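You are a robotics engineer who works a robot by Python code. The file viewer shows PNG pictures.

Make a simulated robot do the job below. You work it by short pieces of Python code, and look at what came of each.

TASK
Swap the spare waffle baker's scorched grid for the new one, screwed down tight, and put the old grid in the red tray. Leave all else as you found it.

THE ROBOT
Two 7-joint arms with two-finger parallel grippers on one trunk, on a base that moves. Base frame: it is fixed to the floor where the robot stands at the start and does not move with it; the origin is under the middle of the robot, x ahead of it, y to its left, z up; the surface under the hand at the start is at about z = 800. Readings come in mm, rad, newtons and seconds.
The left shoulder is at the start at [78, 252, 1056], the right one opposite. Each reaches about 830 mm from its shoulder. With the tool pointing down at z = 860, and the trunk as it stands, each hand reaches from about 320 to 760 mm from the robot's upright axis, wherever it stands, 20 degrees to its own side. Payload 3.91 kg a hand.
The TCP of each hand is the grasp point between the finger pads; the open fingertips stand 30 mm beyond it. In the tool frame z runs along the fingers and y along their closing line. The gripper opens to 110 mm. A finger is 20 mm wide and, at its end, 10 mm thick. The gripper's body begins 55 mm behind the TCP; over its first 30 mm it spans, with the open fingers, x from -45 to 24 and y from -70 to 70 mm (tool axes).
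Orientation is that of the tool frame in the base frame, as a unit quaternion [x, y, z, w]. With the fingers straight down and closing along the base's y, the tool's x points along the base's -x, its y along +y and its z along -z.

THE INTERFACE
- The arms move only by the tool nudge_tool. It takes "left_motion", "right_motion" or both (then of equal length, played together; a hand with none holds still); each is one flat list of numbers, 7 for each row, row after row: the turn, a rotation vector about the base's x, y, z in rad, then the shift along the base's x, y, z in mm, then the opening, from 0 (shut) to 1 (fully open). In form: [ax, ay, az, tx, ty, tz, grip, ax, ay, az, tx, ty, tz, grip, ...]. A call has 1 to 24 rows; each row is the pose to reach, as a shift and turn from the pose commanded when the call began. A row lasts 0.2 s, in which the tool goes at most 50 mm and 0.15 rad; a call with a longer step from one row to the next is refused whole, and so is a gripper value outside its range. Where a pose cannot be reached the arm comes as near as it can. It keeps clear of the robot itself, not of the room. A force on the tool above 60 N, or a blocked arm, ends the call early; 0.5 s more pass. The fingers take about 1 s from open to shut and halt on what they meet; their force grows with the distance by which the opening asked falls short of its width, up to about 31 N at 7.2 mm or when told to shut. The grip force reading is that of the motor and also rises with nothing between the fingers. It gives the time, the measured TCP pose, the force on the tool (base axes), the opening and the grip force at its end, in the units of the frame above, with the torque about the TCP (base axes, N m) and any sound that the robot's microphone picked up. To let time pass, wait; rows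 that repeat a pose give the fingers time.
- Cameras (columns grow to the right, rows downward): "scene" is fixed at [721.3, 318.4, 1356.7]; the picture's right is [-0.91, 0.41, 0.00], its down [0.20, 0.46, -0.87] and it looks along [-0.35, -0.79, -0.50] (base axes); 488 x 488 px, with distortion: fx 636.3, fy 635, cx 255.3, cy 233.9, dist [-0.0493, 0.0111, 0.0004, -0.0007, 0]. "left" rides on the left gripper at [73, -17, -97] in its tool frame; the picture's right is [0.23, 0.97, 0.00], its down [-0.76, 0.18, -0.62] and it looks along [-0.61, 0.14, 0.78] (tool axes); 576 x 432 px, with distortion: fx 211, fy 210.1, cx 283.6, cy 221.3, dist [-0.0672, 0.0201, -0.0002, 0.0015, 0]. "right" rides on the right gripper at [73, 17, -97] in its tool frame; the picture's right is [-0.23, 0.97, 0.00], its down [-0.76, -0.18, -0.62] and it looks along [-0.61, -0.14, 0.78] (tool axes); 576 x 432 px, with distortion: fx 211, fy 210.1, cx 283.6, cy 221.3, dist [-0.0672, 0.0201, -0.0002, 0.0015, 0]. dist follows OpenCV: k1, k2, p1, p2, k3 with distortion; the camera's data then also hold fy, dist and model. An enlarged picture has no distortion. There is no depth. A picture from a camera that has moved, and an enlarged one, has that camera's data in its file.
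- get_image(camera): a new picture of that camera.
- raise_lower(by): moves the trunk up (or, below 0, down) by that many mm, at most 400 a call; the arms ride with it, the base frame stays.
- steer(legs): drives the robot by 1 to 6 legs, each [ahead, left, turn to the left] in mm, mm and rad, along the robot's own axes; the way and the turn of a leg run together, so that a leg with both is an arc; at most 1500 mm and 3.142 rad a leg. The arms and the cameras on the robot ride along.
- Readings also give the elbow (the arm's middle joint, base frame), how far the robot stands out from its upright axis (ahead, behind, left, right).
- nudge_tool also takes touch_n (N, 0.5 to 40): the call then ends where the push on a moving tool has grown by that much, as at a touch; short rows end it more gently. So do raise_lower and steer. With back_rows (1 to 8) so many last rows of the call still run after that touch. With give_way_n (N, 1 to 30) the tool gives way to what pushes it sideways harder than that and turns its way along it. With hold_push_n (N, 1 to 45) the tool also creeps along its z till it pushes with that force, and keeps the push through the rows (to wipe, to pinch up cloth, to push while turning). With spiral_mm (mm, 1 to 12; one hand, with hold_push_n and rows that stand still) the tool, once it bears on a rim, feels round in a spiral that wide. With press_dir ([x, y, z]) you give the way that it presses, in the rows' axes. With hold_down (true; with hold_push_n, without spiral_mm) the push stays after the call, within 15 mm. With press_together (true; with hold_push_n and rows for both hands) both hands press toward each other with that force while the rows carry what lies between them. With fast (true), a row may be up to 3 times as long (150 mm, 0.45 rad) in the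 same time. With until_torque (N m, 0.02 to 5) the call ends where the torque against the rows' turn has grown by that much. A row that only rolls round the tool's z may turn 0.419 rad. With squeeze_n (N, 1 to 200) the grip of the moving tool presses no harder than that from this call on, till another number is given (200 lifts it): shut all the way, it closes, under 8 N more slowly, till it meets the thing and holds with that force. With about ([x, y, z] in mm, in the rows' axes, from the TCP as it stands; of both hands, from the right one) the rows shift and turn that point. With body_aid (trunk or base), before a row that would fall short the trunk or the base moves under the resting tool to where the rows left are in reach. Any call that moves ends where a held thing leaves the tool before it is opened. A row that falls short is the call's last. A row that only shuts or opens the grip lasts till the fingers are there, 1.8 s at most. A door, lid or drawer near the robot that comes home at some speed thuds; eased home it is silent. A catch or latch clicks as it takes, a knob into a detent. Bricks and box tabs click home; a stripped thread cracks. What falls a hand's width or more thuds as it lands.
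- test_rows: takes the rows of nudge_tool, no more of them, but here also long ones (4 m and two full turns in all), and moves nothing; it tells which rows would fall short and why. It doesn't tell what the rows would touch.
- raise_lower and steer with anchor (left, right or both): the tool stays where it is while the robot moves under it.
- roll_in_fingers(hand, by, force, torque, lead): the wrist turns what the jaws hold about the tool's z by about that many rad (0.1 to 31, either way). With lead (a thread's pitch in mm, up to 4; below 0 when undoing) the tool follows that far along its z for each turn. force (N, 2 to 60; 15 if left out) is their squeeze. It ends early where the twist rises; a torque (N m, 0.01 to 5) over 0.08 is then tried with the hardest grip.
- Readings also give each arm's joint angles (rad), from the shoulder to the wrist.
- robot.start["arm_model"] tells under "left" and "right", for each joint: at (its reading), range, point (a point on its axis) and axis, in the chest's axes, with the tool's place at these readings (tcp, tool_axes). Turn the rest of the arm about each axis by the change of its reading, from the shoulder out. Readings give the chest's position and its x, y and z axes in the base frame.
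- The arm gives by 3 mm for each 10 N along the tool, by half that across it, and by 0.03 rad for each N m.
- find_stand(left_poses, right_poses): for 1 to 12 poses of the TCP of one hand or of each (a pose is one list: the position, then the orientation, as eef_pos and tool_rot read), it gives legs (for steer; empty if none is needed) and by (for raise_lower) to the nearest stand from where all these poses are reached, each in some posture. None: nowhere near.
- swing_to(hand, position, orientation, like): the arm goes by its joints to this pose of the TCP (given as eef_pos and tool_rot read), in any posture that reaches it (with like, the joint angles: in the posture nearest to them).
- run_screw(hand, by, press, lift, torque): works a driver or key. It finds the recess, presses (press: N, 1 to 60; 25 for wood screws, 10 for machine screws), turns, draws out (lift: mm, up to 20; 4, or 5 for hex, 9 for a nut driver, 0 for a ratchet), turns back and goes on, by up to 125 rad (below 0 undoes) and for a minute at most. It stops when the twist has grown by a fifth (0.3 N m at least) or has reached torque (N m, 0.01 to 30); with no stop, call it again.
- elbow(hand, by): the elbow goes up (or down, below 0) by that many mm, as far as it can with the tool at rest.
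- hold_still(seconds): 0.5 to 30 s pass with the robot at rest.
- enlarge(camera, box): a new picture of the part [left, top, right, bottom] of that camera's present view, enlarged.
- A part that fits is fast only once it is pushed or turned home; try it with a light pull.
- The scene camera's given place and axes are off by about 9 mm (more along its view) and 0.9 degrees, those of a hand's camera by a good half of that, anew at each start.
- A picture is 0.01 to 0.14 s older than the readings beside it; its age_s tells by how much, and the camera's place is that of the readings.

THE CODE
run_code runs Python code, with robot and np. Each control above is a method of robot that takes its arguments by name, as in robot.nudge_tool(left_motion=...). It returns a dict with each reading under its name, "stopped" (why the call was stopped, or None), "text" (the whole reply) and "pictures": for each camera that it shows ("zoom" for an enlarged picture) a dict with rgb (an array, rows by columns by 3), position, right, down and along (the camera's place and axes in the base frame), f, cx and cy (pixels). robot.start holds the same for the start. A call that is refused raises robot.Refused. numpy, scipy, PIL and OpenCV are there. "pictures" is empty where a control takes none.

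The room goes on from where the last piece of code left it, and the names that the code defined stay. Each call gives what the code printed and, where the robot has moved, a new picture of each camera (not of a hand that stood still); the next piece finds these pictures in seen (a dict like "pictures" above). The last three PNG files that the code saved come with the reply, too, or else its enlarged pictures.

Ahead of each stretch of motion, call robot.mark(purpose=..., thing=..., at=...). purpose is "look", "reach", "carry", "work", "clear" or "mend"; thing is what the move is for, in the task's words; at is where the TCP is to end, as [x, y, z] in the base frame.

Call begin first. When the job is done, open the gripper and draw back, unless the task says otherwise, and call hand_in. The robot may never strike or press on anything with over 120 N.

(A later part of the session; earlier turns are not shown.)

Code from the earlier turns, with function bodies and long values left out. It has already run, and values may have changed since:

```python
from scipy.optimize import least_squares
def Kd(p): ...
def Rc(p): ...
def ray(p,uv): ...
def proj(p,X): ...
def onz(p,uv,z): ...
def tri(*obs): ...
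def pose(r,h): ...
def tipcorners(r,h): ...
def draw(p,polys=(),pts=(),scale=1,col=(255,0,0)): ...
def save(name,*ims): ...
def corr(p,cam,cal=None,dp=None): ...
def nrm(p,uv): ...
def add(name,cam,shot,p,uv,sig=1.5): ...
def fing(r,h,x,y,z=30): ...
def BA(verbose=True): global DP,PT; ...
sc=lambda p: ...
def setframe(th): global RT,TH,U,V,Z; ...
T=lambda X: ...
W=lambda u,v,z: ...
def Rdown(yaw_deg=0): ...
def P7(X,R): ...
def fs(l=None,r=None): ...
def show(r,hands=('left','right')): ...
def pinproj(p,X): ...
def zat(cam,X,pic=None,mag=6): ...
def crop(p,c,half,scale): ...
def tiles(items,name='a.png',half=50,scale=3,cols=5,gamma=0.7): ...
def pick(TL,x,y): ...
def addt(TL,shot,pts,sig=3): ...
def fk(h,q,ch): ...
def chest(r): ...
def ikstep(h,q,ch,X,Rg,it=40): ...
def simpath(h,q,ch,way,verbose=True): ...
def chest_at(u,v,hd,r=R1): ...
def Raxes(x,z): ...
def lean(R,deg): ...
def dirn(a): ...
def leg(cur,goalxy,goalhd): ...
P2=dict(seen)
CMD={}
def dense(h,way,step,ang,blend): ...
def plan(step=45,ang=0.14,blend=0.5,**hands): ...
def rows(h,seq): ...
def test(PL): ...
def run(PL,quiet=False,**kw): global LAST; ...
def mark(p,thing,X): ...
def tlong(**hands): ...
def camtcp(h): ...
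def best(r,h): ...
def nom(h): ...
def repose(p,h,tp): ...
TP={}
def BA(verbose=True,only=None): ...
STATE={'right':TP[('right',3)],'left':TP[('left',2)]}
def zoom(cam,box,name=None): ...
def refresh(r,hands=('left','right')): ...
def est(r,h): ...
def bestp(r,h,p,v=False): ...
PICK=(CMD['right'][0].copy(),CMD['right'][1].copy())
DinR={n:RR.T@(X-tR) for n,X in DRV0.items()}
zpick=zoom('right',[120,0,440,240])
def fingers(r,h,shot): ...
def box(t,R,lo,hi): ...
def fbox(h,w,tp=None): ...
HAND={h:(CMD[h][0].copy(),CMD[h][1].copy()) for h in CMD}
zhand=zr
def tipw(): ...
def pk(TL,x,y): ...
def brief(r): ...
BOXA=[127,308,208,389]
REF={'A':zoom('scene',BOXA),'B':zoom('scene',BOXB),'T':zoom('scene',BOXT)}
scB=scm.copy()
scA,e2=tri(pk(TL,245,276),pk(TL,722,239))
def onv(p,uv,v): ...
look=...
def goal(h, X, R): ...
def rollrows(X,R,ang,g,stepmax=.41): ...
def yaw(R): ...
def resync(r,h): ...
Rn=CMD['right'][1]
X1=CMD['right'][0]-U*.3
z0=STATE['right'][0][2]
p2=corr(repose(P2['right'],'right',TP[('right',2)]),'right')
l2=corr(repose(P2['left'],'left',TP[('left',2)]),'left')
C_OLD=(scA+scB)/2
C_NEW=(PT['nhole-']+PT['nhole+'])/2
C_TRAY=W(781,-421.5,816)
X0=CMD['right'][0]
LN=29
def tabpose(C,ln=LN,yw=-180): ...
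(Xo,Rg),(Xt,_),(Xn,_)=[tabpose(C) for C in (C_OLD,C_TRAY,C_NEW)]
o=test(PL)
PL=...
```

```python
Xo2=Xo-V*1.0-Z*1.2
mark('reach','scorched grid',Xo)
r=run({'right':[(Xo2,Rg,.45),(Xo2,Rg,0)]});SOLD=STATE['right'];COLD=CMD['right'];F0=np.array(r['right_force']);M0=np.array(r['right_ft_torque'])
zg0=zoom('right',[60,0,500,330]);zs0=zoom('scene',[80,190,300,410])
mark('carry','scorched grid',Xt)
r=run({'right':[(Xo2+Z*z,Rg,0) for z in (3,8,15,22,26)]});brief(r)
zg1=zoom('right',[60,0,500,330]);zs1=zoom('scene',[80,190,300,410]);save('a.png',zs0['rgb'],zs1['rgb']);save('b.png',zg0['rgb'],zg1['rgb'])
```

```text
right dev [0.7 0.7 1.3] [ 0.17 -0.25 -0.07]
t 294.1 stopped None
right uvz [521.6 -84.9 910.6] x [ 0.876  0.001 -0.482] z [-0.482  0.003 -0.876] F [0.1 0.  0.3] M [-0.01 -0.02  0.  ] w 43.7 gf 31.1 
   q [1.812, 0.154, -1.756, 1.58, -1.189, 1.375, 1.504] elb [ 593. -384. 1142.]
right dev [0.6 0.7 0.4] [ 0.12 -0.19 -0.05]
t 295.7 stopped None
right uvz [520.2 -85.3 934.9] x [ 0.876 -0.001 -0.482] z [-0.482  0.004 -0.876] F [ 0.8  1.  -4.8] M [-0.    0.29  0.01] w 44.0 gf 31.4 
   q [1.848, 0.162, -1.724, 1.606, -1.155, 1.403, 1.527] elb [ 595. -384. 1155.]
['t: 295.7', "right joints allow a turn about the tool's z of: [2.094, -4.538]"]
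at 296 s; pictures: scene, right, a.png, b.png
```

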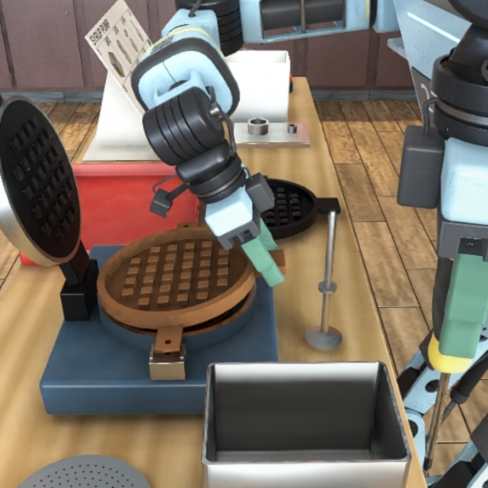

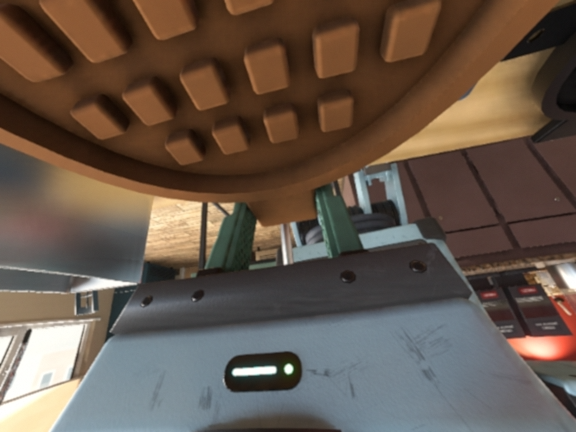

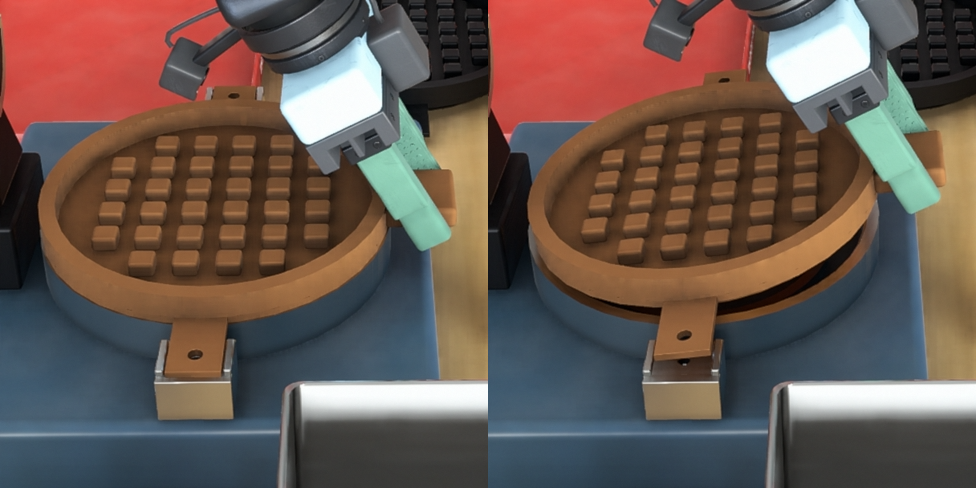

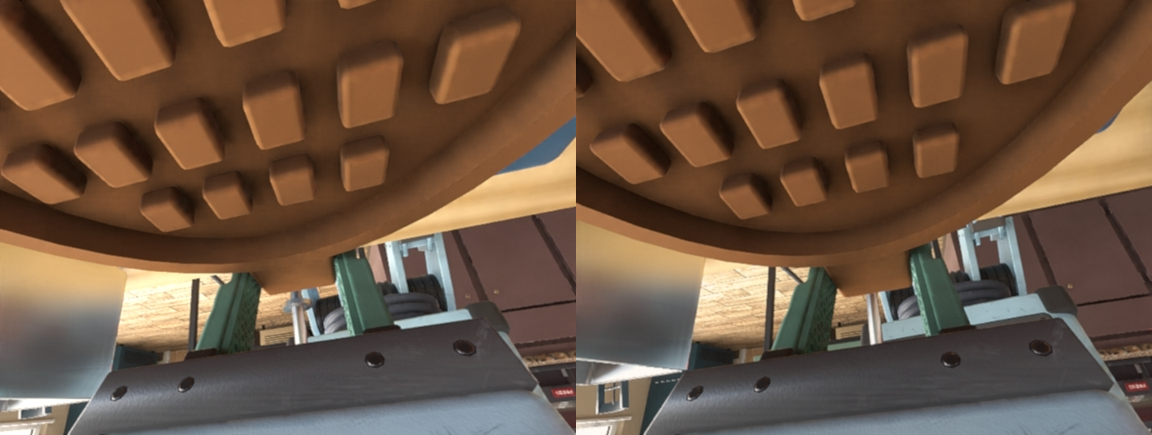

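```python
r=robot.hold_still(seconds=0.7);LAST=r;show(r,('right',));refresh(r)
za=zoom('scene',[75,245,175,345]);zb=zoom('scene',[215,215,315,315]);save('a.png',za['rgb'],zb['rgb'])
zoom('left',[55,165,205,278],'b.png')
zs2=zoom('scene',[80,190,300,410]);save('c.png',zs1['rgb'],zs2['rgb'])
```

```text
t 296.4 stopped None
right uvz [520.  -85.3 934.8] x [ 0.876 -0.001 -0.482] z [-0.482  0.004 -0.876] F [ 1.4  0.7 -4.8] M [0.03 0.24 0.02] w 43.9 gf 30.8 
   q [1.848, 0.162, -1.726, 1.607, -1.157, 1.403, 1.529] elb [ 595. -384. 1155.]
at 296 s; pictures: scene, a.png, b.png, c.png
```

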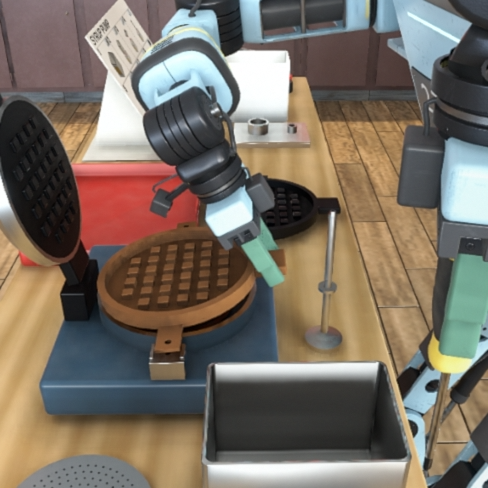

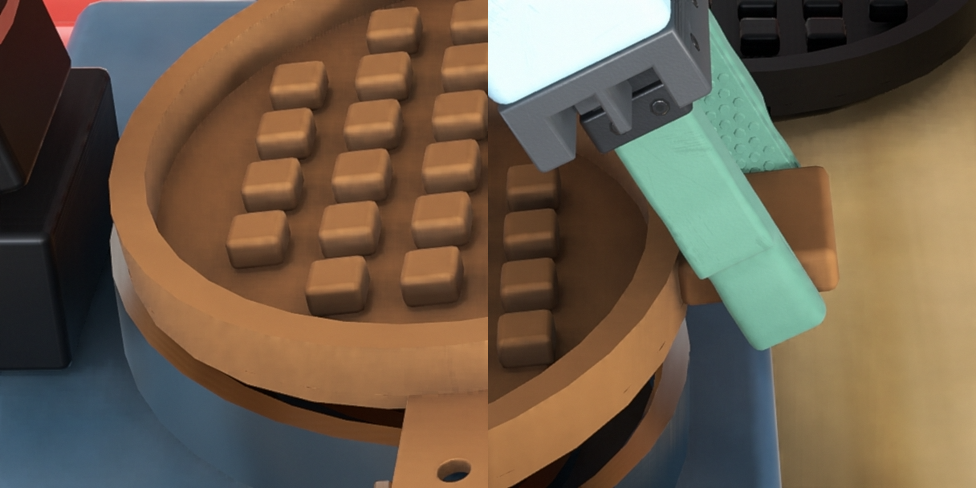

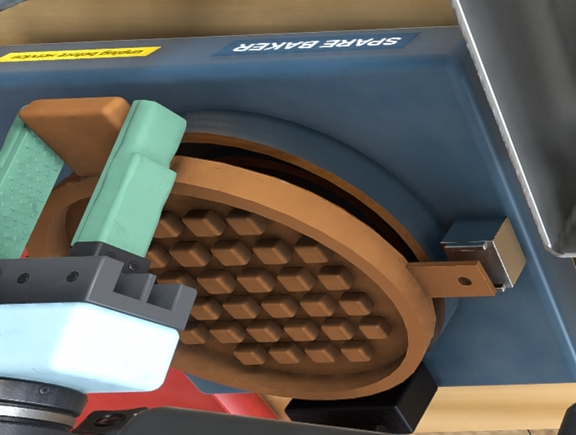

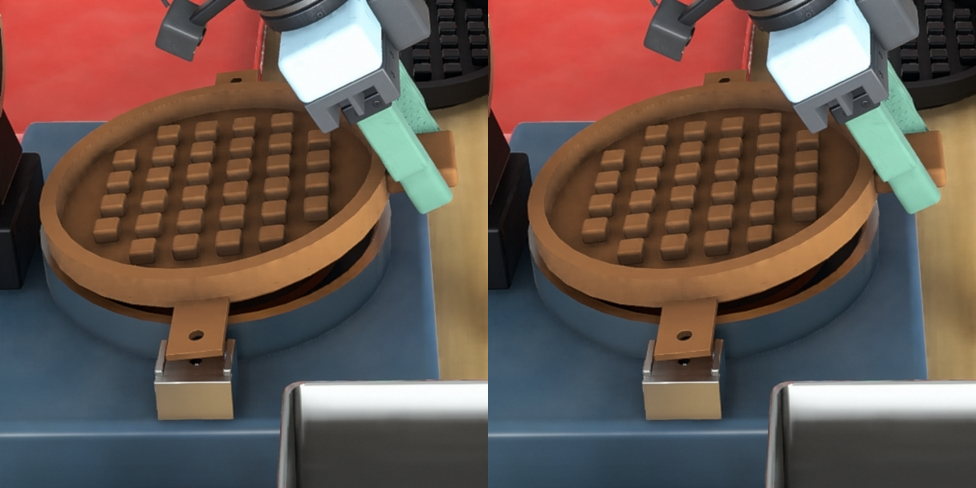

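```python
mark('mend','scorched grid',Xo2)
r=run({'right':[(Xo2+Z*z,Rg,0) for z in (21,13,6,2,0)]},touch_n=14)
zs3=zoom('scene',[80,190,300,410]);save('a.png',zs0['rgb'],zs3['rgb']);save('b.png',REF['A0']['rgb'],zoom('scene',BOXA)['rgb'])
refresh(r);TL=tiles([('tip',c,tipw()) for c in ('scene','left')],'c.png',half=80,scale=3)
```

```text
right dev [0.1 1.2 0.7] [-0.02 -1.47 -0.04]
t 297.9 stopped None
right uvz [519.4 -84.  908.9] x [ 0.886 -0.001 -0.463] z [-0.463 -0.    -0.886] F [-2.   0.2 -1. ] M [-0.08 -0.38  0.01] w 44.0 gf 30.7 
   q [1.817, 0.154, -1.758, 1.593, -1.206, 1.37, 1.52] elb [ 593. -385. 1144.]
at 298 s; pictures: scene, right, a.png, b.png, c.png
```

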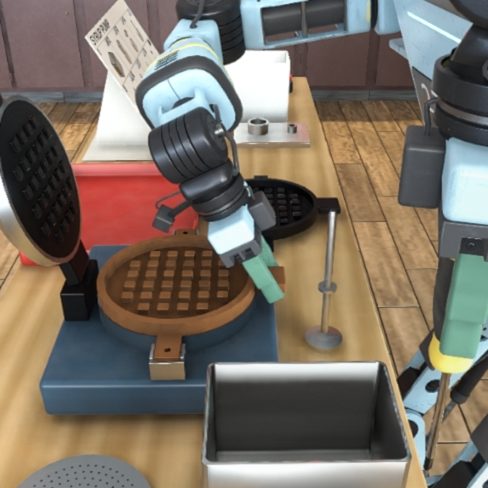

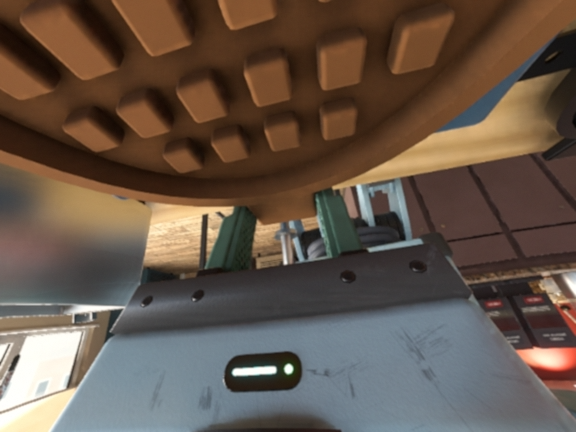

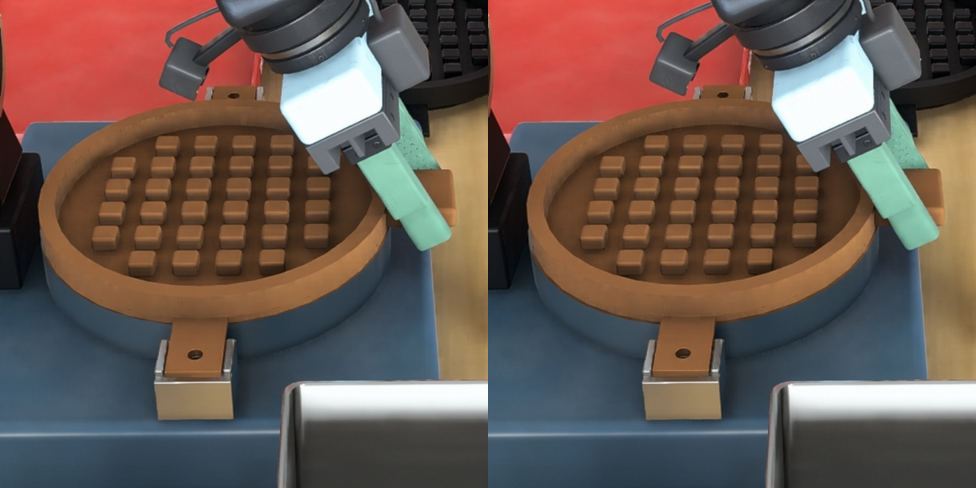

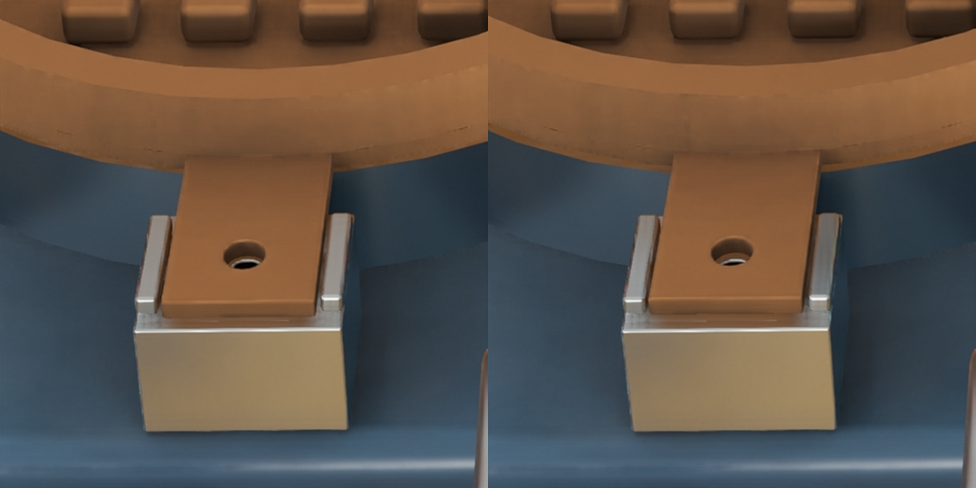

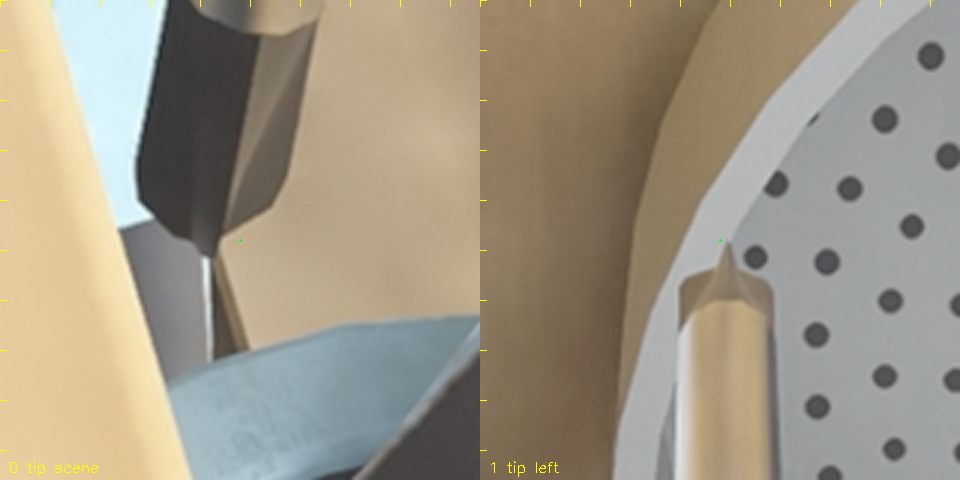

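```python
TIP=np.array([0.1,-1.2,160.2])
UPH=Z*45
XlH,RlH=HAND['left'][0]+UPH,HAND['left'][1];XrH,RrH=HAND['right'][0]+UPH,HAND['right'][1]
mark('clear','scorched grid',Xo2+Z*55)
r=run({'right':[(Xo2,Rg,.55)]},quiet=True)
PL=plan(right=[(Xo2+Z*55,Rg,.55),(XrH-RrH[:,2]*42,RrH,.42)],left=[(XlH+Z*25+V*60-U*12,RlH,0),(XlH,RlH,0)]);o=test(PL)
for (X,R,g),(X2,R2_,g2) in list(zip(PL['left'],PL['right']))[::2]: print(T(X+R@TIP).round(),T(X2+R2_[:,2]*30).round(),T(X2-R2_[:,2]*190).round())
```

```text
right dev [-0.   1.   1.5] [ 0.04 -1.65 -0.01]
20 rows: every row is in reach
[419. 268. 979.] [505. -85. 906.] [ 611.  -85. 1099.]
[437. 210. 978.] [ 512. -100.  943.] [ 595. -116. 1146.]
[454. 153. 976.] [ 522. -123.  952.] [ 571. -169. 1162.]
[472.  95. 975.] [ 532. -146.  963.] [ 550. -224. 1168.]
[489.  37. 973.] [ 541. -168.  976.] [ 533. -281. 1165.]
[506. -21. 972.] [ 549. -190.  990.] [ 522. -336. 1153.]
[524. -78. 970.] [ 556. -213. 1005.] [ 519. -388. 1134.]
[ 541. -136.  969.] [ 561. -237. 1020.] [ 524. -435. 1110.]
[ 558. -193.  965.] [ 565. -262. 1037.] [ 537. -475. 1084.]
[ 569. -245.  947.] [ 568. -286. 1051.] [ 556. -506. 1060.]
at 299 s; pictures: scene, right
```

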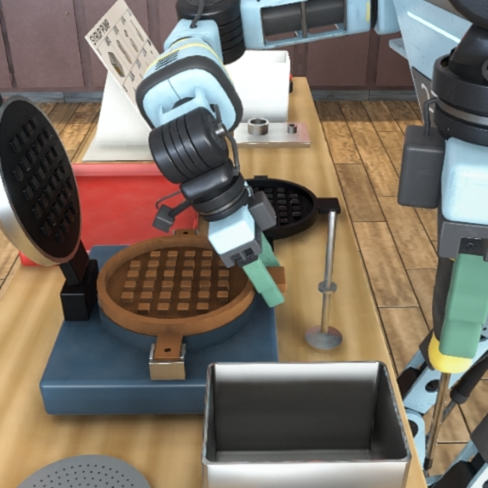

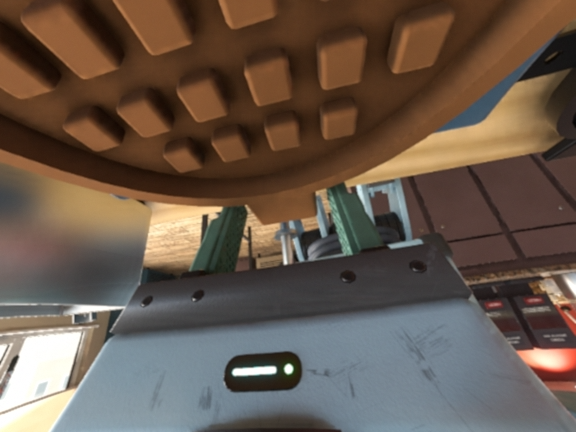

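```python
XrH2=XrH-V*1.5
PL['right']+=[(XrH2-RrH[:,2]*20,RrH,.42),(XrH2,RrH,.42)];PL['left']+=[PL['left'][-1]]*2
mark('reach','screwdriver',XrH2);r=run(PL)
def rel():
    (tR,RR),(tL,RL)=STATE['right'],STATE['left'];nk=tL+RL@np.array([0,-.4,59.5]);return RR.T@(nk-tR),RR.T@(tL+RL@TIP-tR)
print(rel())
zr=zoom('right',[120,0,440,240]);save('a.png',zhand['rgb'],zr['rgb']);zoom('scene',[150,20,310,180],'b.png');
```

```text
right dev [0.9 0.7 1.3] [ 0.24 -0.06  0.25]
left dev [ 1.6 -0.8  1. ] [ 0.1   0.58 -0.17]
t 304.0 stopped None
right uvz [ 570.4 -281.6 1056.3] x [-0.002 -0.005  1.   ] z [0.031 1.    0.006] F [ 0.3 -0.1 -0.4] M [ 0.04 -0.    0.  ] w 45.7 gf 0.2 
   q [1.052, 1.337, -1.072, 2.238, -0.068, 0.529, -1.923] elb [ 385. -718. 1120.]
left uvz [ 572.1 -259.  1103.6] x [-0.999  0.038 -0.001] z [ 0.002  0.013 -1.   ] F [ 0.1  0.2 -0.3] M [ 0.   -0.01  0.  ] w 28.8 gf 30.9 
   q [2.236, -0.188, -1.564, 1.407, 1.864, -1.583, 1.401] elb [ 505.   42. 1284.]
(array([-12.569,   1.071,  22.344]), array([-113.272,    0.969,   22.364]))
at 304 s; pictures: scene, right, left, a.png, b.png
```

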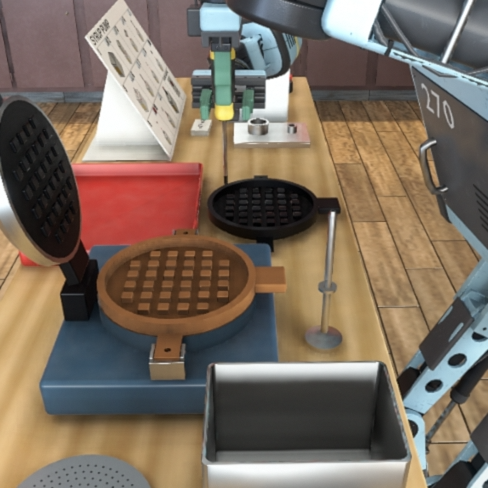

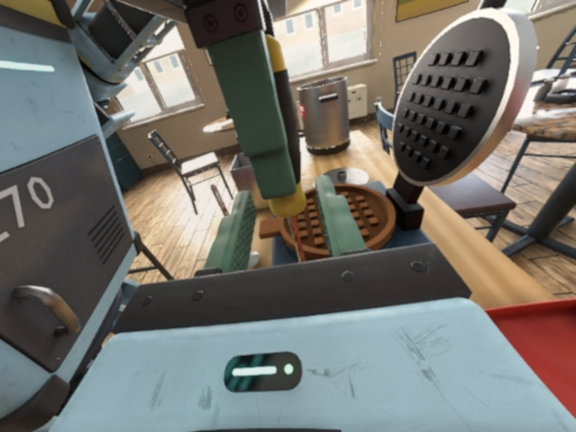

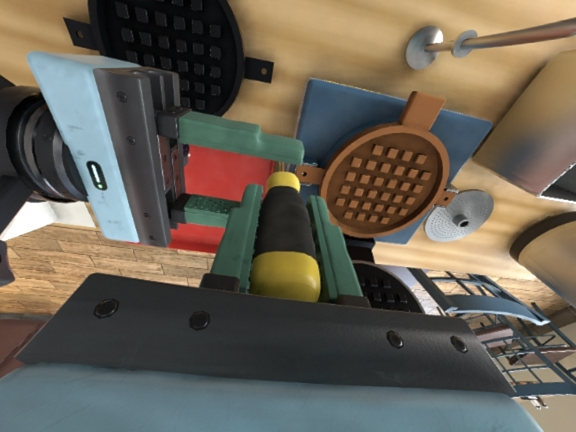

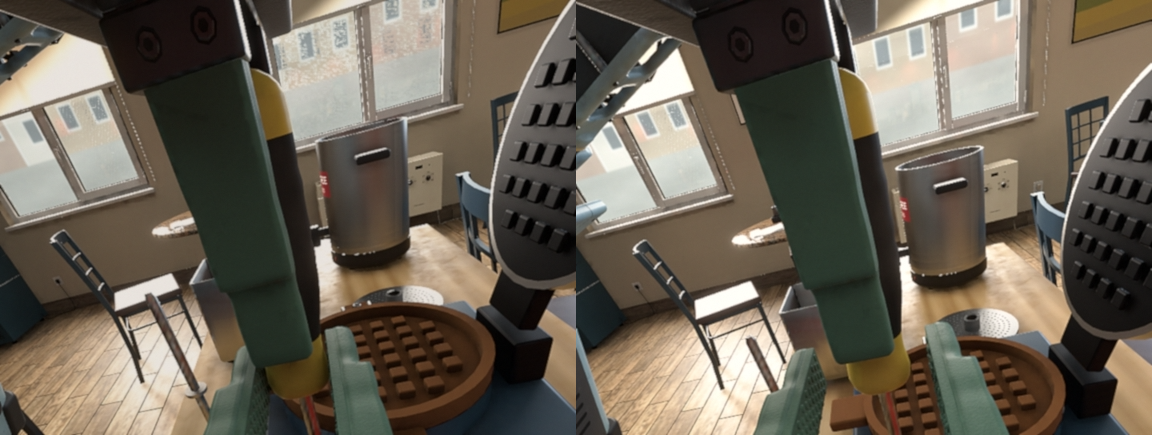

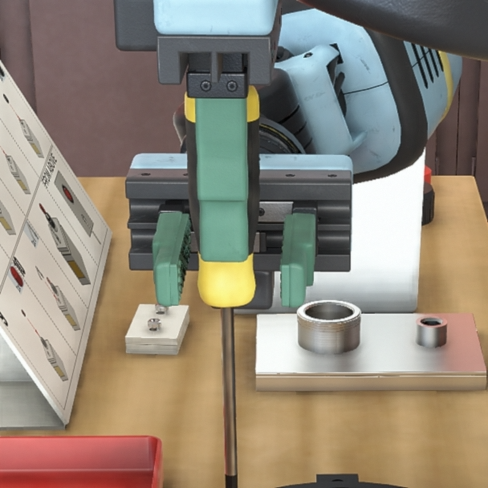

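```python
XrH3=XrH2+U*1.0+V*.8
r=run({'right':[(XrH3,RrH,.4),(XrH3,RrH,0)]});show(r,('left',));refresh(r);print(rel())
assert 22<r['right_grip_width']<32
HAND2={h:(CMD[h][0].copy(),CMD[h][1].copy()) for h in CMD}
mark('clear','screwdriver',XlH+Z*90)
r=run({'left':[(XlH,RlH,.45)]})
zr=zoom('right',[120,0,440,240]);save('a.png',zpick['rgb'],zr['rgb'])
def circ(C,rad,z,n=72): 
    a=np.linspace(0,2*np.pi,n,endpoint=False);return np.array([C[0]+rad*np.cos(a),C[1]+rad*np.sin(a),np.full(n,z)]).T
ov=[circ(C_OLD,100,910),circ(C_OLD,90,910),circ(C_OLD,90,896),circ(C_OLD,100,888)]
zl=zoom('left',[295,80,475,225]);zs=zoom('scene',[85,215,295,385])
save('b.png',draw(corr(zl,'left'),ov,scale=2,col=(0,255,0)));save('c.png',draw(sc(zs),ov,scale=2,col=(0,255,0)))
```

```text
right dev [1.9 0.5 0.6] [ 0.15 -0.02  0.23]
t 304.7 stopped None
right uvz [ 572.2 -280.2 1055.3] x [ 0.    -0.002  1.   ] z [0.03  1.    0.002] F [ 1.7 -1.2  0. ] M [ 0.04 -0.04 -0.05] w 26.5 gf 30.7 
   q [1.056, 1.332, -1.073, 2.234, -0.073, 0.525, -1.916] elb [ 390. -717. 1119.]
t 304.7 stopped None
left uvz [ 571.7 -258.7 1103.6] x [-0.999  0.038 -0.001] z [ 0.002  0.013 -1.   ] F [-1.3  0.2 -0.9] M [-0.01  0.07 -0.01] w 28.8 gf 31.2 
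   q [2.236, -0.188, -1.564, 1.405, 1.866, -1.585, 1.4] elb [ 505.   42. 1284.]
(array([-11.784,  -1.234,  22.122]), array([-112.487,   -1.426,   22.364]))
left dev [ 1.7 -0.   1.4] [0.16 0.63 0.34]
t 305.3 stopped None
left uvz [ 571.9 -258.7 1103.6] x [-1.     0.03  -0.001] z [ 0.002  0.013 -1.   ] F [0.1 0.8 0.3] M [-0.03 -0.   -0.01] w 49.8 gf 0.1 
   q [2.236, -0.188, -1.564, 1.405, 1.866, -1.585, 1.408] elb [ 505.   42. 1284.]
at 305 s; pictures: scene, right, left, a.png, b.png, c.png
```

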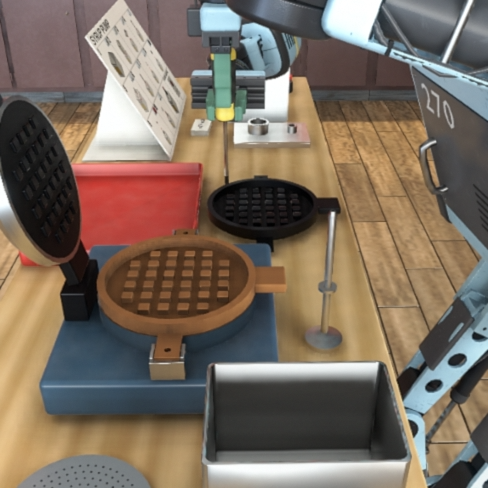

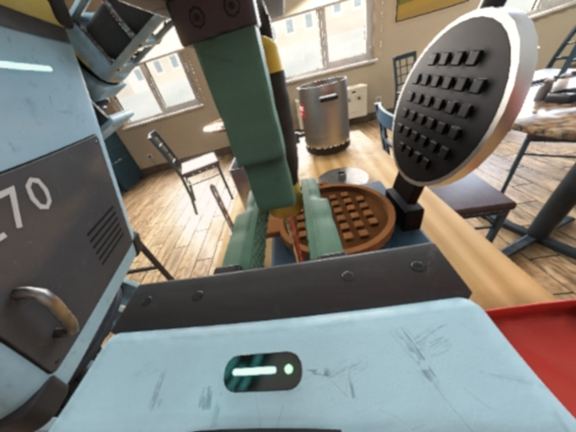

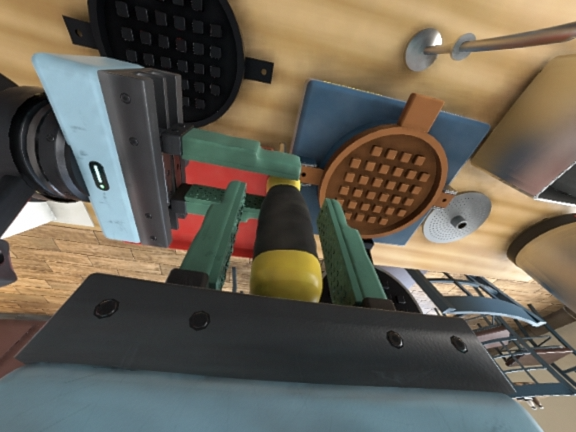

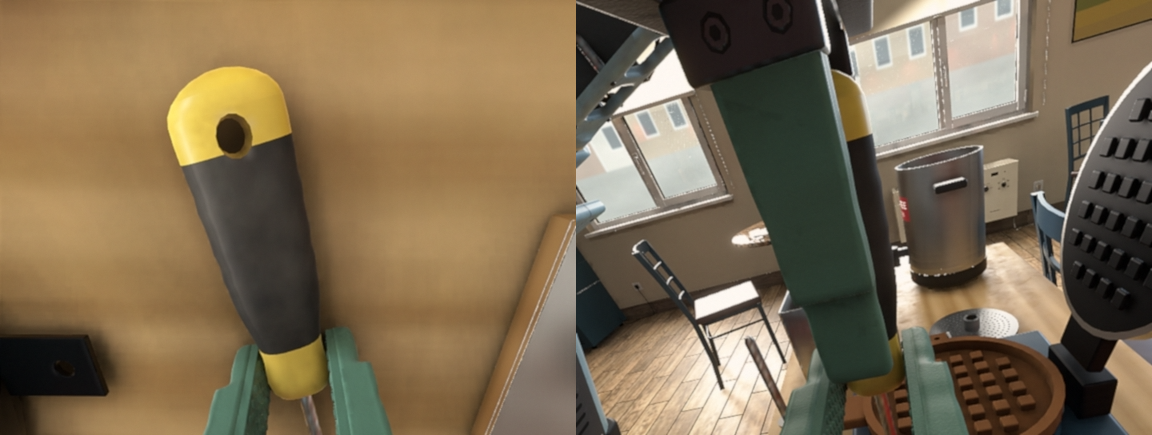

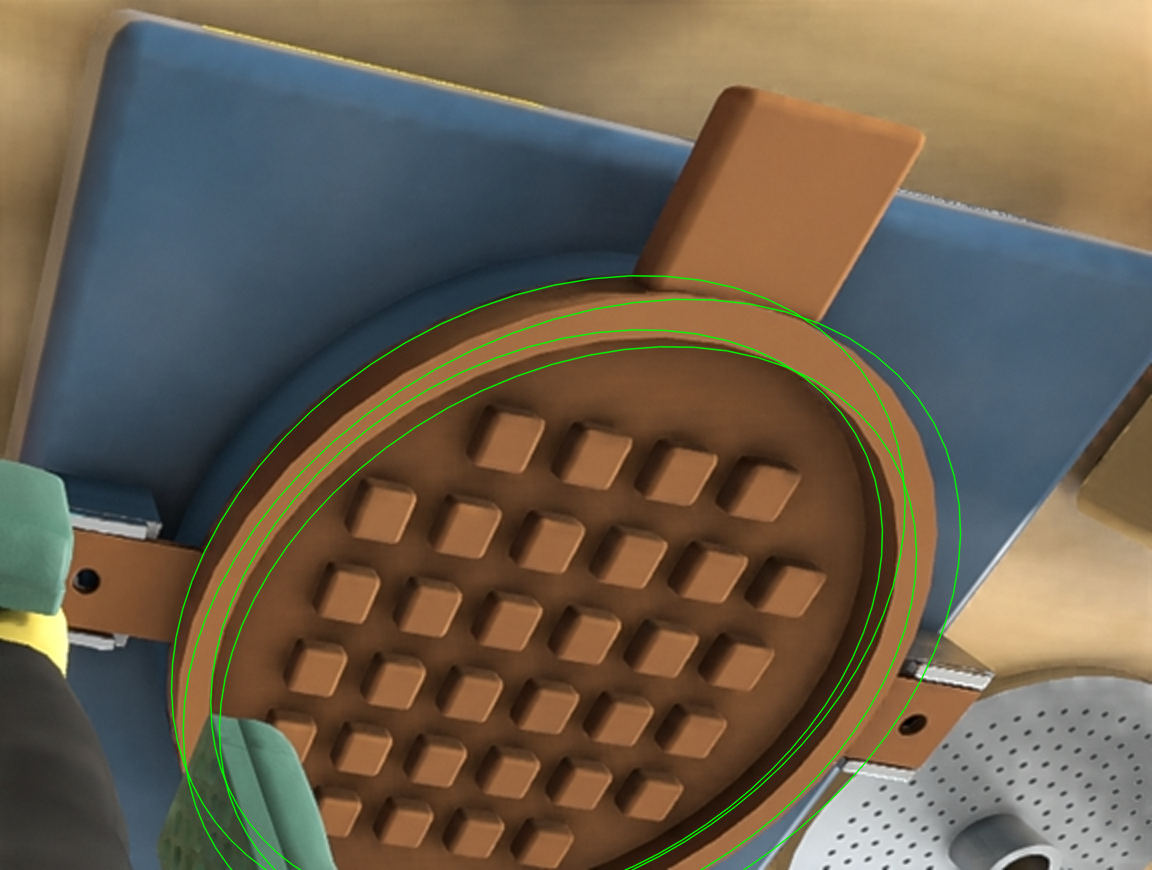

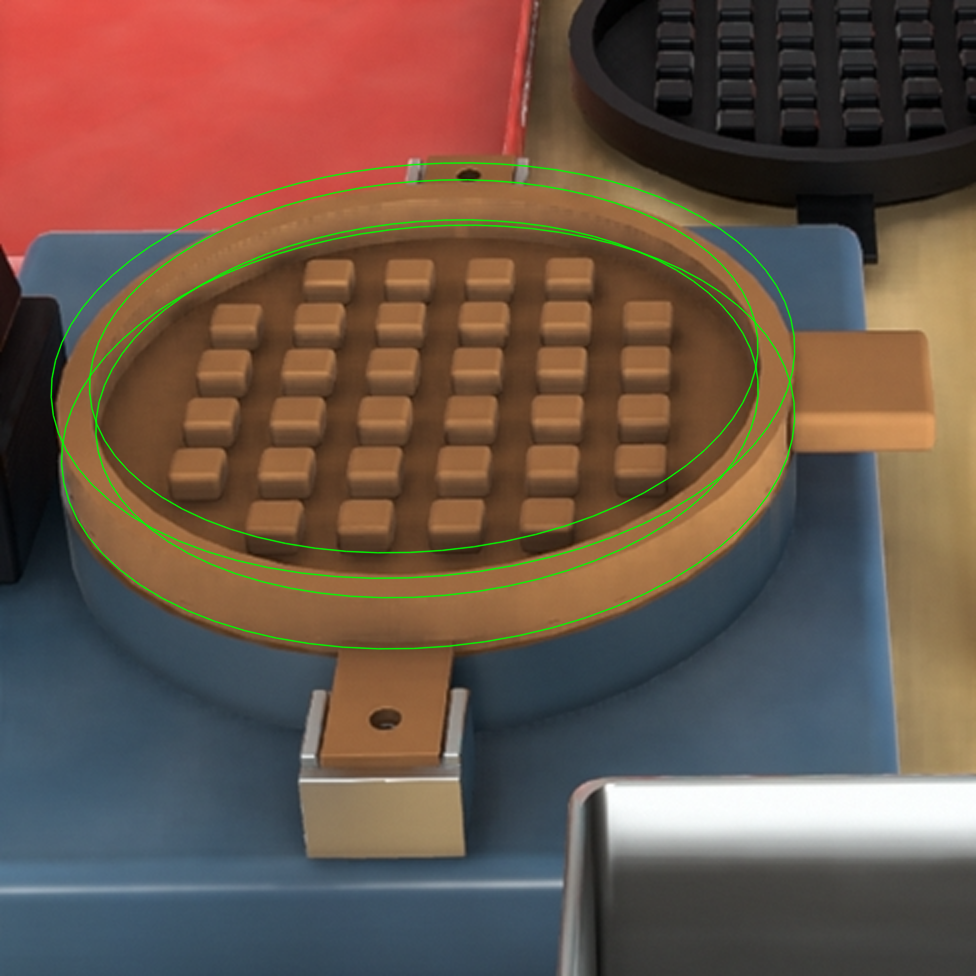

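```python
def fitc(obs,x0):
    f=lambda x:[np.linalg.norm((onz(p,(np.array(uv)+.5)/2-.5,x[1])-C_OLD)[:2])-x[0] for p,uv in obs]
    s=least_squares(f,x0);return s.x,s.fun.round(1)
ps,pl=sc(zs),corr(zl,'left')
print('outer',fitc([(ps,(470,181)),(ps,(385,618)),(ps,(57,410)),(ps,(795,370)),(pl,(935,530)),(pl,(700,292)),(pl,(300,478)),(pl,(182,690))],[100,905]))
print('inner',fitc([(ps,(470,198)),(ps,(385,571)),(pl,(897,540)),(pl,(680,338)),(pl,(213,690))],[90,905]))
print('floor',fitc([(ps,(465,238)),(ps,(100,410)),(pl,(866,520)),(pl,(760,768))],[90,892]))
ZF=892.0
def rimposes(C,dz=0,ln=0):
    # C: grid centre at ear-top height
    R=lean(Rdown(0),ln);o={}
    for h,s in (('left',1),('right',-1)): o[h]=(C+V*95*s+Z*(ZF-888.6+1.5+dz)-R[:,2]*30,R)
    return o
RP=rimposes(C_OLD,22)
XP,RPk=PICK
L=[(XlH+Z*88,RlH,.45),(RP['left'][0]+Z*40,RP['left'][1],.21),(*RP['left'],.21)]
tlong(left=[L[0],L[1],L[2],L[2],L[2],L[2],(RP['left'][0]-Z*22,RP['left'][1],.2)],right=[(XrH3,RrH,.25),(XP+Z*90,RPk,.25),(XP,RPk,.25),(XP+Z*70,RPk,.4),(W(570,-420,970),Rdown(-85),.3),(RP['right'][0]+Z*25,RP['right'][1],.21),(RP['right'][0]-Z*22,RP['right'][1],.21)])
ch=chest(r)
for sh in (-240,-280):
    ch2=(ch[0]+V*sh,ch[1]);print(sh)
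    for h,q0 in (('left',[2.1,.5,-1.7,1.7,1.7,-1.4,1.]),('right',[1.8,.5,-1.7,1.85,-1.7,1.4,-1.7])):
        simpath(h,q0,ch2,[(n,*rimposes(C,dz)[h]) for n,C,dz in (('ride',C_OLD+V*sh,45),('overtray',C_TRAY,80),('tray',C_TRAY,0),('overnew',C_NEW,110),('new',C_NEW,0))])
```

```text
outer (array([100.128, 901.826]), array([ 2.7,  5.1, -0.7,  0.1, -1. , -0.4, -4.9, -0.9]))
inner (array([ 89.904, 903.628]), array([-0.1, -0.6, -0.6,  0.3,  1.1]))
floor (array([ 91.265, 889.233]), array([-1. ,  0.1, -1.3,  2.2]))
left hand would fall short: row 1 (row 1: the arm would meet the robot's body; short by 19.0 mm and 0.0 rad; another posture of the arm reaches the last pose; with body_aid the robot looks for a place from which the rows are in reach)
right hand would fall short: row 6, 7 (row 6: joint 1, 2 at its end (1 is at the shoulder); short by 40.0 mm and 0.244 rad; the last pose is in reach with the trunk moved by 50.0 mm; with body_aid the robot looks for a place from which the rows are in reach)
-240
ride     err 0 0.00 worst 0 q [ 2.04  0.51 -1.79  1.77  1.62 -1.39  1.09] elb [ 465.   25. 1214.] wr [ 632. -229. 1159.]
overtray err 0 0.00 worst 0 q [ 1.88 -0.11 -1.76  0.68  1.67 -1.41  0.63] elb [ 519. -170. 1166.] wr [ 781. -326. 1121.]
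tray     err 0 0.00 worst 0 q [ 1.73 -0.21 -1.78  0.46  1.62 -1.31  0.52] elb [ 508. -204. 1117.] wr [ 781. -326. 1041.]
overnew  err 0 0.00 worst 0 q [ 2.02  0.33 -1.78  2.1   1.54 -1.37  1.6 ] elb [ 493.  -27. 1210.] wr [ 513. -328. 1148.]
new      err 0 0.00 worst 0 q [ 1.82  0.29 -1.94  1.99  1.3  -1.25  1.61] elb [ 494.  -38. 1142.] wr [ 513. -328. 1038.]
ride     err 0 0.00 worst 0 q [ 1.91  0.45 -1.63  1.83 -1.61  1.51 -1.61] elb [ 591. -724. 1180.] wr [ 632. -419. 1158.]
overtray err 0 0.00 worst 0 q [ 1.86  0.53 -1.65  1.34 -1.61  1.44 -2.18] elb [ 583. -750. 1163.] wr [ 781. -516. 1121.]
tray     err 0 0.00 worst 0 q [ 1.73  0.49 -1.69  1.24 -1.68  1.31 -2.21] elb [ 581. -737. 1124.] wr [ 781. -516. 1041.]
overnew  err 0 0.00 worst 0 q [ 1.88  0.78 -1.67  2.41 -1.7   1.51 -1.35] elb [ 552. -824. 1172.] wr [ 513. -518. 1148.]
new      err 0 0.00 worst 0 q [ 1.67  0.74 -1.84  2.28 -2.02  1.37 -1.37] elb [ 546. -816. 1112.] wr [ 513. -518. 1038.]
-280
ride     err 0 0.00 worst 0 q [ 2.04  0.51 -1.79  1.77  1.62 -1.39  1.09] elb [ 465.  -15. 1214.] wr [ 632. -269. 1159.]
overtray err 0 0.00 worst 0 q [ 1.89  0.01 -1.76  0.8   1.68 -1.4   0.63] elb [ 518. -172. 1169.] wr [ 781. -326. 1121.]
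tray     err 0 0.00 worst 0 q [ 1.75 -0.07 -1.8   0.63  1.64 -1.3   0.55] elb [ 513. -197. 1122.] wr [ 781. -326. 1041.]
overnew  err 0 0.00 worst 0 q [ 2.05  0.45 -1.82  2.16  1.54 -1.35  1.54] elb [ 474.  -30. 1217.] wr [ 513. -328. 1148.]
new      err 0 0.00 worst 0 q [ 1.83  0.41 -1.96  2.05  1.28 -1.24  1.55] elb [ 478.  -41. 1146.] wr [ 513. -328. 1038.]
ride     err 0 0.00 worst 0 q [ 1.91  0.45 -1.63  1.83 -1.61  1.51 -1.61] elb [ 591. -764. 1180.] wr [ 632. -459. 1158.]
overtray err 0 0.00 worst 0 q [ 1.85  0.43 -1.65  1.27 -1.61  1.44 -2.14] elb [ 591. -756. 1161.] wr [ 781. -516. 1121.]
tray     err 0 0.00 worst 0 q [ 1.73  0.39 -1.69  1.17 -1.67  1.32 -2.18] elb [ 587. -743. 1121.] wr [ 781. -516. 1041.]
overnew  err 0 0.00 worst 0 q [ 1.88  0.63 -1.67  2.33 -1.69  1.51 -1.28] elb [ 573. -820. 1171.] wr [ 513. -518. 1148.]
new      err 0 0.00 worst 0 q [ 1.68  0.6  -1.84  2.21 -1.99  1.38 -1.3 ] elb [ 565. -814. 1109.] wr [ 513. -518. 1038.]
at 305 s; pictures: scene
```

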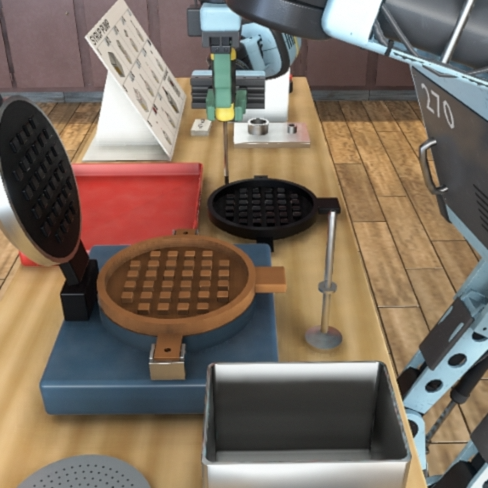

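```python
ZF=891.3;RP=rimposes(C_OLD,20)
for du in (0,25,45,65):
    XP2=XP+U*du+V*du*.15
    print(du,end=' ')
    L=[(XlH+Z*45,RlH,.45),(RP['left'][0]+Z*40,RP['left'][1],.21),(*RP['left'],.21)]
    tlong(left=[L[0],L[1],L[2],L[2],L[2],L[2],(RP['left'][0]-Z*20,RP['left'][1],.2)],right=[(XrH3-Z*42,RrH,.25),(XP2+Z*90,RPk,.25),(XP2,RPk,.25),(XP2+Z*60,RPk,.4),(W(630,-420,960),Rdown(-85),.3),(RP['right'][0]+Z*25,RP['right'][1],.21),(RP['right'][0]-Z*20,RP['right'][1],.21)])
```

```text
0 right hand would fall short: row 6, 7 (row 6: joint 1, 2 at its end (1 is at the shoulder); short by 41.0 mm and 0.262 rad; the last pose is in reach with the trunk moved by 50.0 mm; with body_aid the robot looks for a place from which the rows are in reach)
25 right hand would fall short: row 6, 7 (row 6: joint 1, 2 at its end (1 is at the shoulder); short by 41.0 mm and 0.262 rad; the last pose is in reach with the trunk moved by 50.0 mm; with body_aid the robot looks for a place from which the rows are in reach)
45 right hand would fall short: row 6, 7 (row 6: joint 1, 2 at its end (1 is at the shoulder); short by 41.0 mm and 0.262 rad; the last pose is in reach with the trunk moved by 50.0 mm; with body_aid the robot looks for a place from which the rows are in reach)
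65 right hand would fall short: row 6, 7 (row 6: joint 1, 2 at its end (1 is at the shoulder); short by 41.0 mm and 0.262 rad; the last pose is in reach with the trunk moved by 50.0 mm; with body_aid the robot looks for a place from which the rows are in reach)
at 305 s; pictures: scene
```

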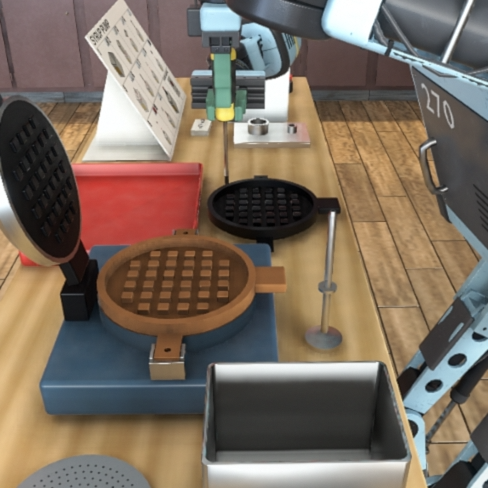

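```python
PL1=plan(step=25,left=[(XlH+Z*45,RlH,.45)],right=[(XrH3-Z*42,RrH,0)])
sv=dict(CMD);CMD['left']=PL1['left'][-1][:2];CMD['right']=PL1['right'][-1][:2]
PL2=plan(left=[(XlH+Z*45+V*70,None,.4),(RP['left'][0]+Z*40,RP['left'][1],.21),(*RP['left'],.21)],right=[(XP+Z*95,RPk,0),(XP+Z*7,RPk,0)])
CMD.update(sv);PL={h:PL1[h]+PL2[h] for h in PL1};o=test(PL)
for (X,R,g),(X2,R2_,g2) in list(zip(PL['left'],PL['right']))[:8]: print(T(X+R[:,2]*30).round(),T(X2+R2_@DinR['butt']).round(),T(X2+R2_@DinR['tip']).round())
if 'every row' in o['text']:
    mark('carry','screwdriver',XP);r=run(PL)
    zr=zoom('right',[120,0,440,240]);save('a.png',zpick['rgb'],zr['rgb']);zoom('scene',[205,95,315,205],'b.png')
```

```text
19 rows: every row is in reach
[ 571. -258. 1095.] [ 573. -258. 1125.] [ 574. -259.  921.]
[ 571. -258. 1117.] [ 573. -258. 1104.] [ 574. -259.  900.]
[ 571. -245. 1117.] [ 575. -269. 1100.] [ 567. -279.  895.]
[ 571. -221. 1117.] [ 580. -288. 1090.] [ 556. -315.  889.]
[ 572. -199. 1114.] [ 585. -309. 1079.] [ 543. -351.  883.]
[ 575. -178. 1106.] [ 590. -330. 1067.] [ 530. -386.  879.]
[ 579. -160. 1094.] [ 595. -353. 1054.] [ 517. -420.  877.]
[ 585. -142. 1079.] [ 599. -378. 1040.] [ 503. -454.  876.]
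left dev [ 1.1 -0.1 -1.1] [ 0.2   0.25 -0.13]
right dev [ 0.1  1.1 -1.2] [ 0.24 -0.24  0.27]
t 309.6 stopped None
left uvz [633.4  11.  940.7] x [-1.     0.001  0.005] z [-0.005  0.005 -1.   ] F [-0.2  0.6  0.3] M [-0.02  0.    0.04] w 25.1 gf 0.0 
   q [1.944, 0.506, -1.752, 1.745, 1.548, -1.398, 1.082] elb [ 468.  264. 1186.]
right uvz [ 512.7 -648.5  839.5] x [0.973 0.226 0.054] z [ 0.051  0.016 -0.999] F [ 0.7  1.4 -0.9] M [-0.01  0.03  0.02] w 26.5 gf 30.9 
   q [-0.377, 2.347, -0.604, 2.094, -0.209, -0.007, -0.82] elb [ 471. -636. 1335.]
at 310 s; pictures: scene, right, left, a.png, b.png
```

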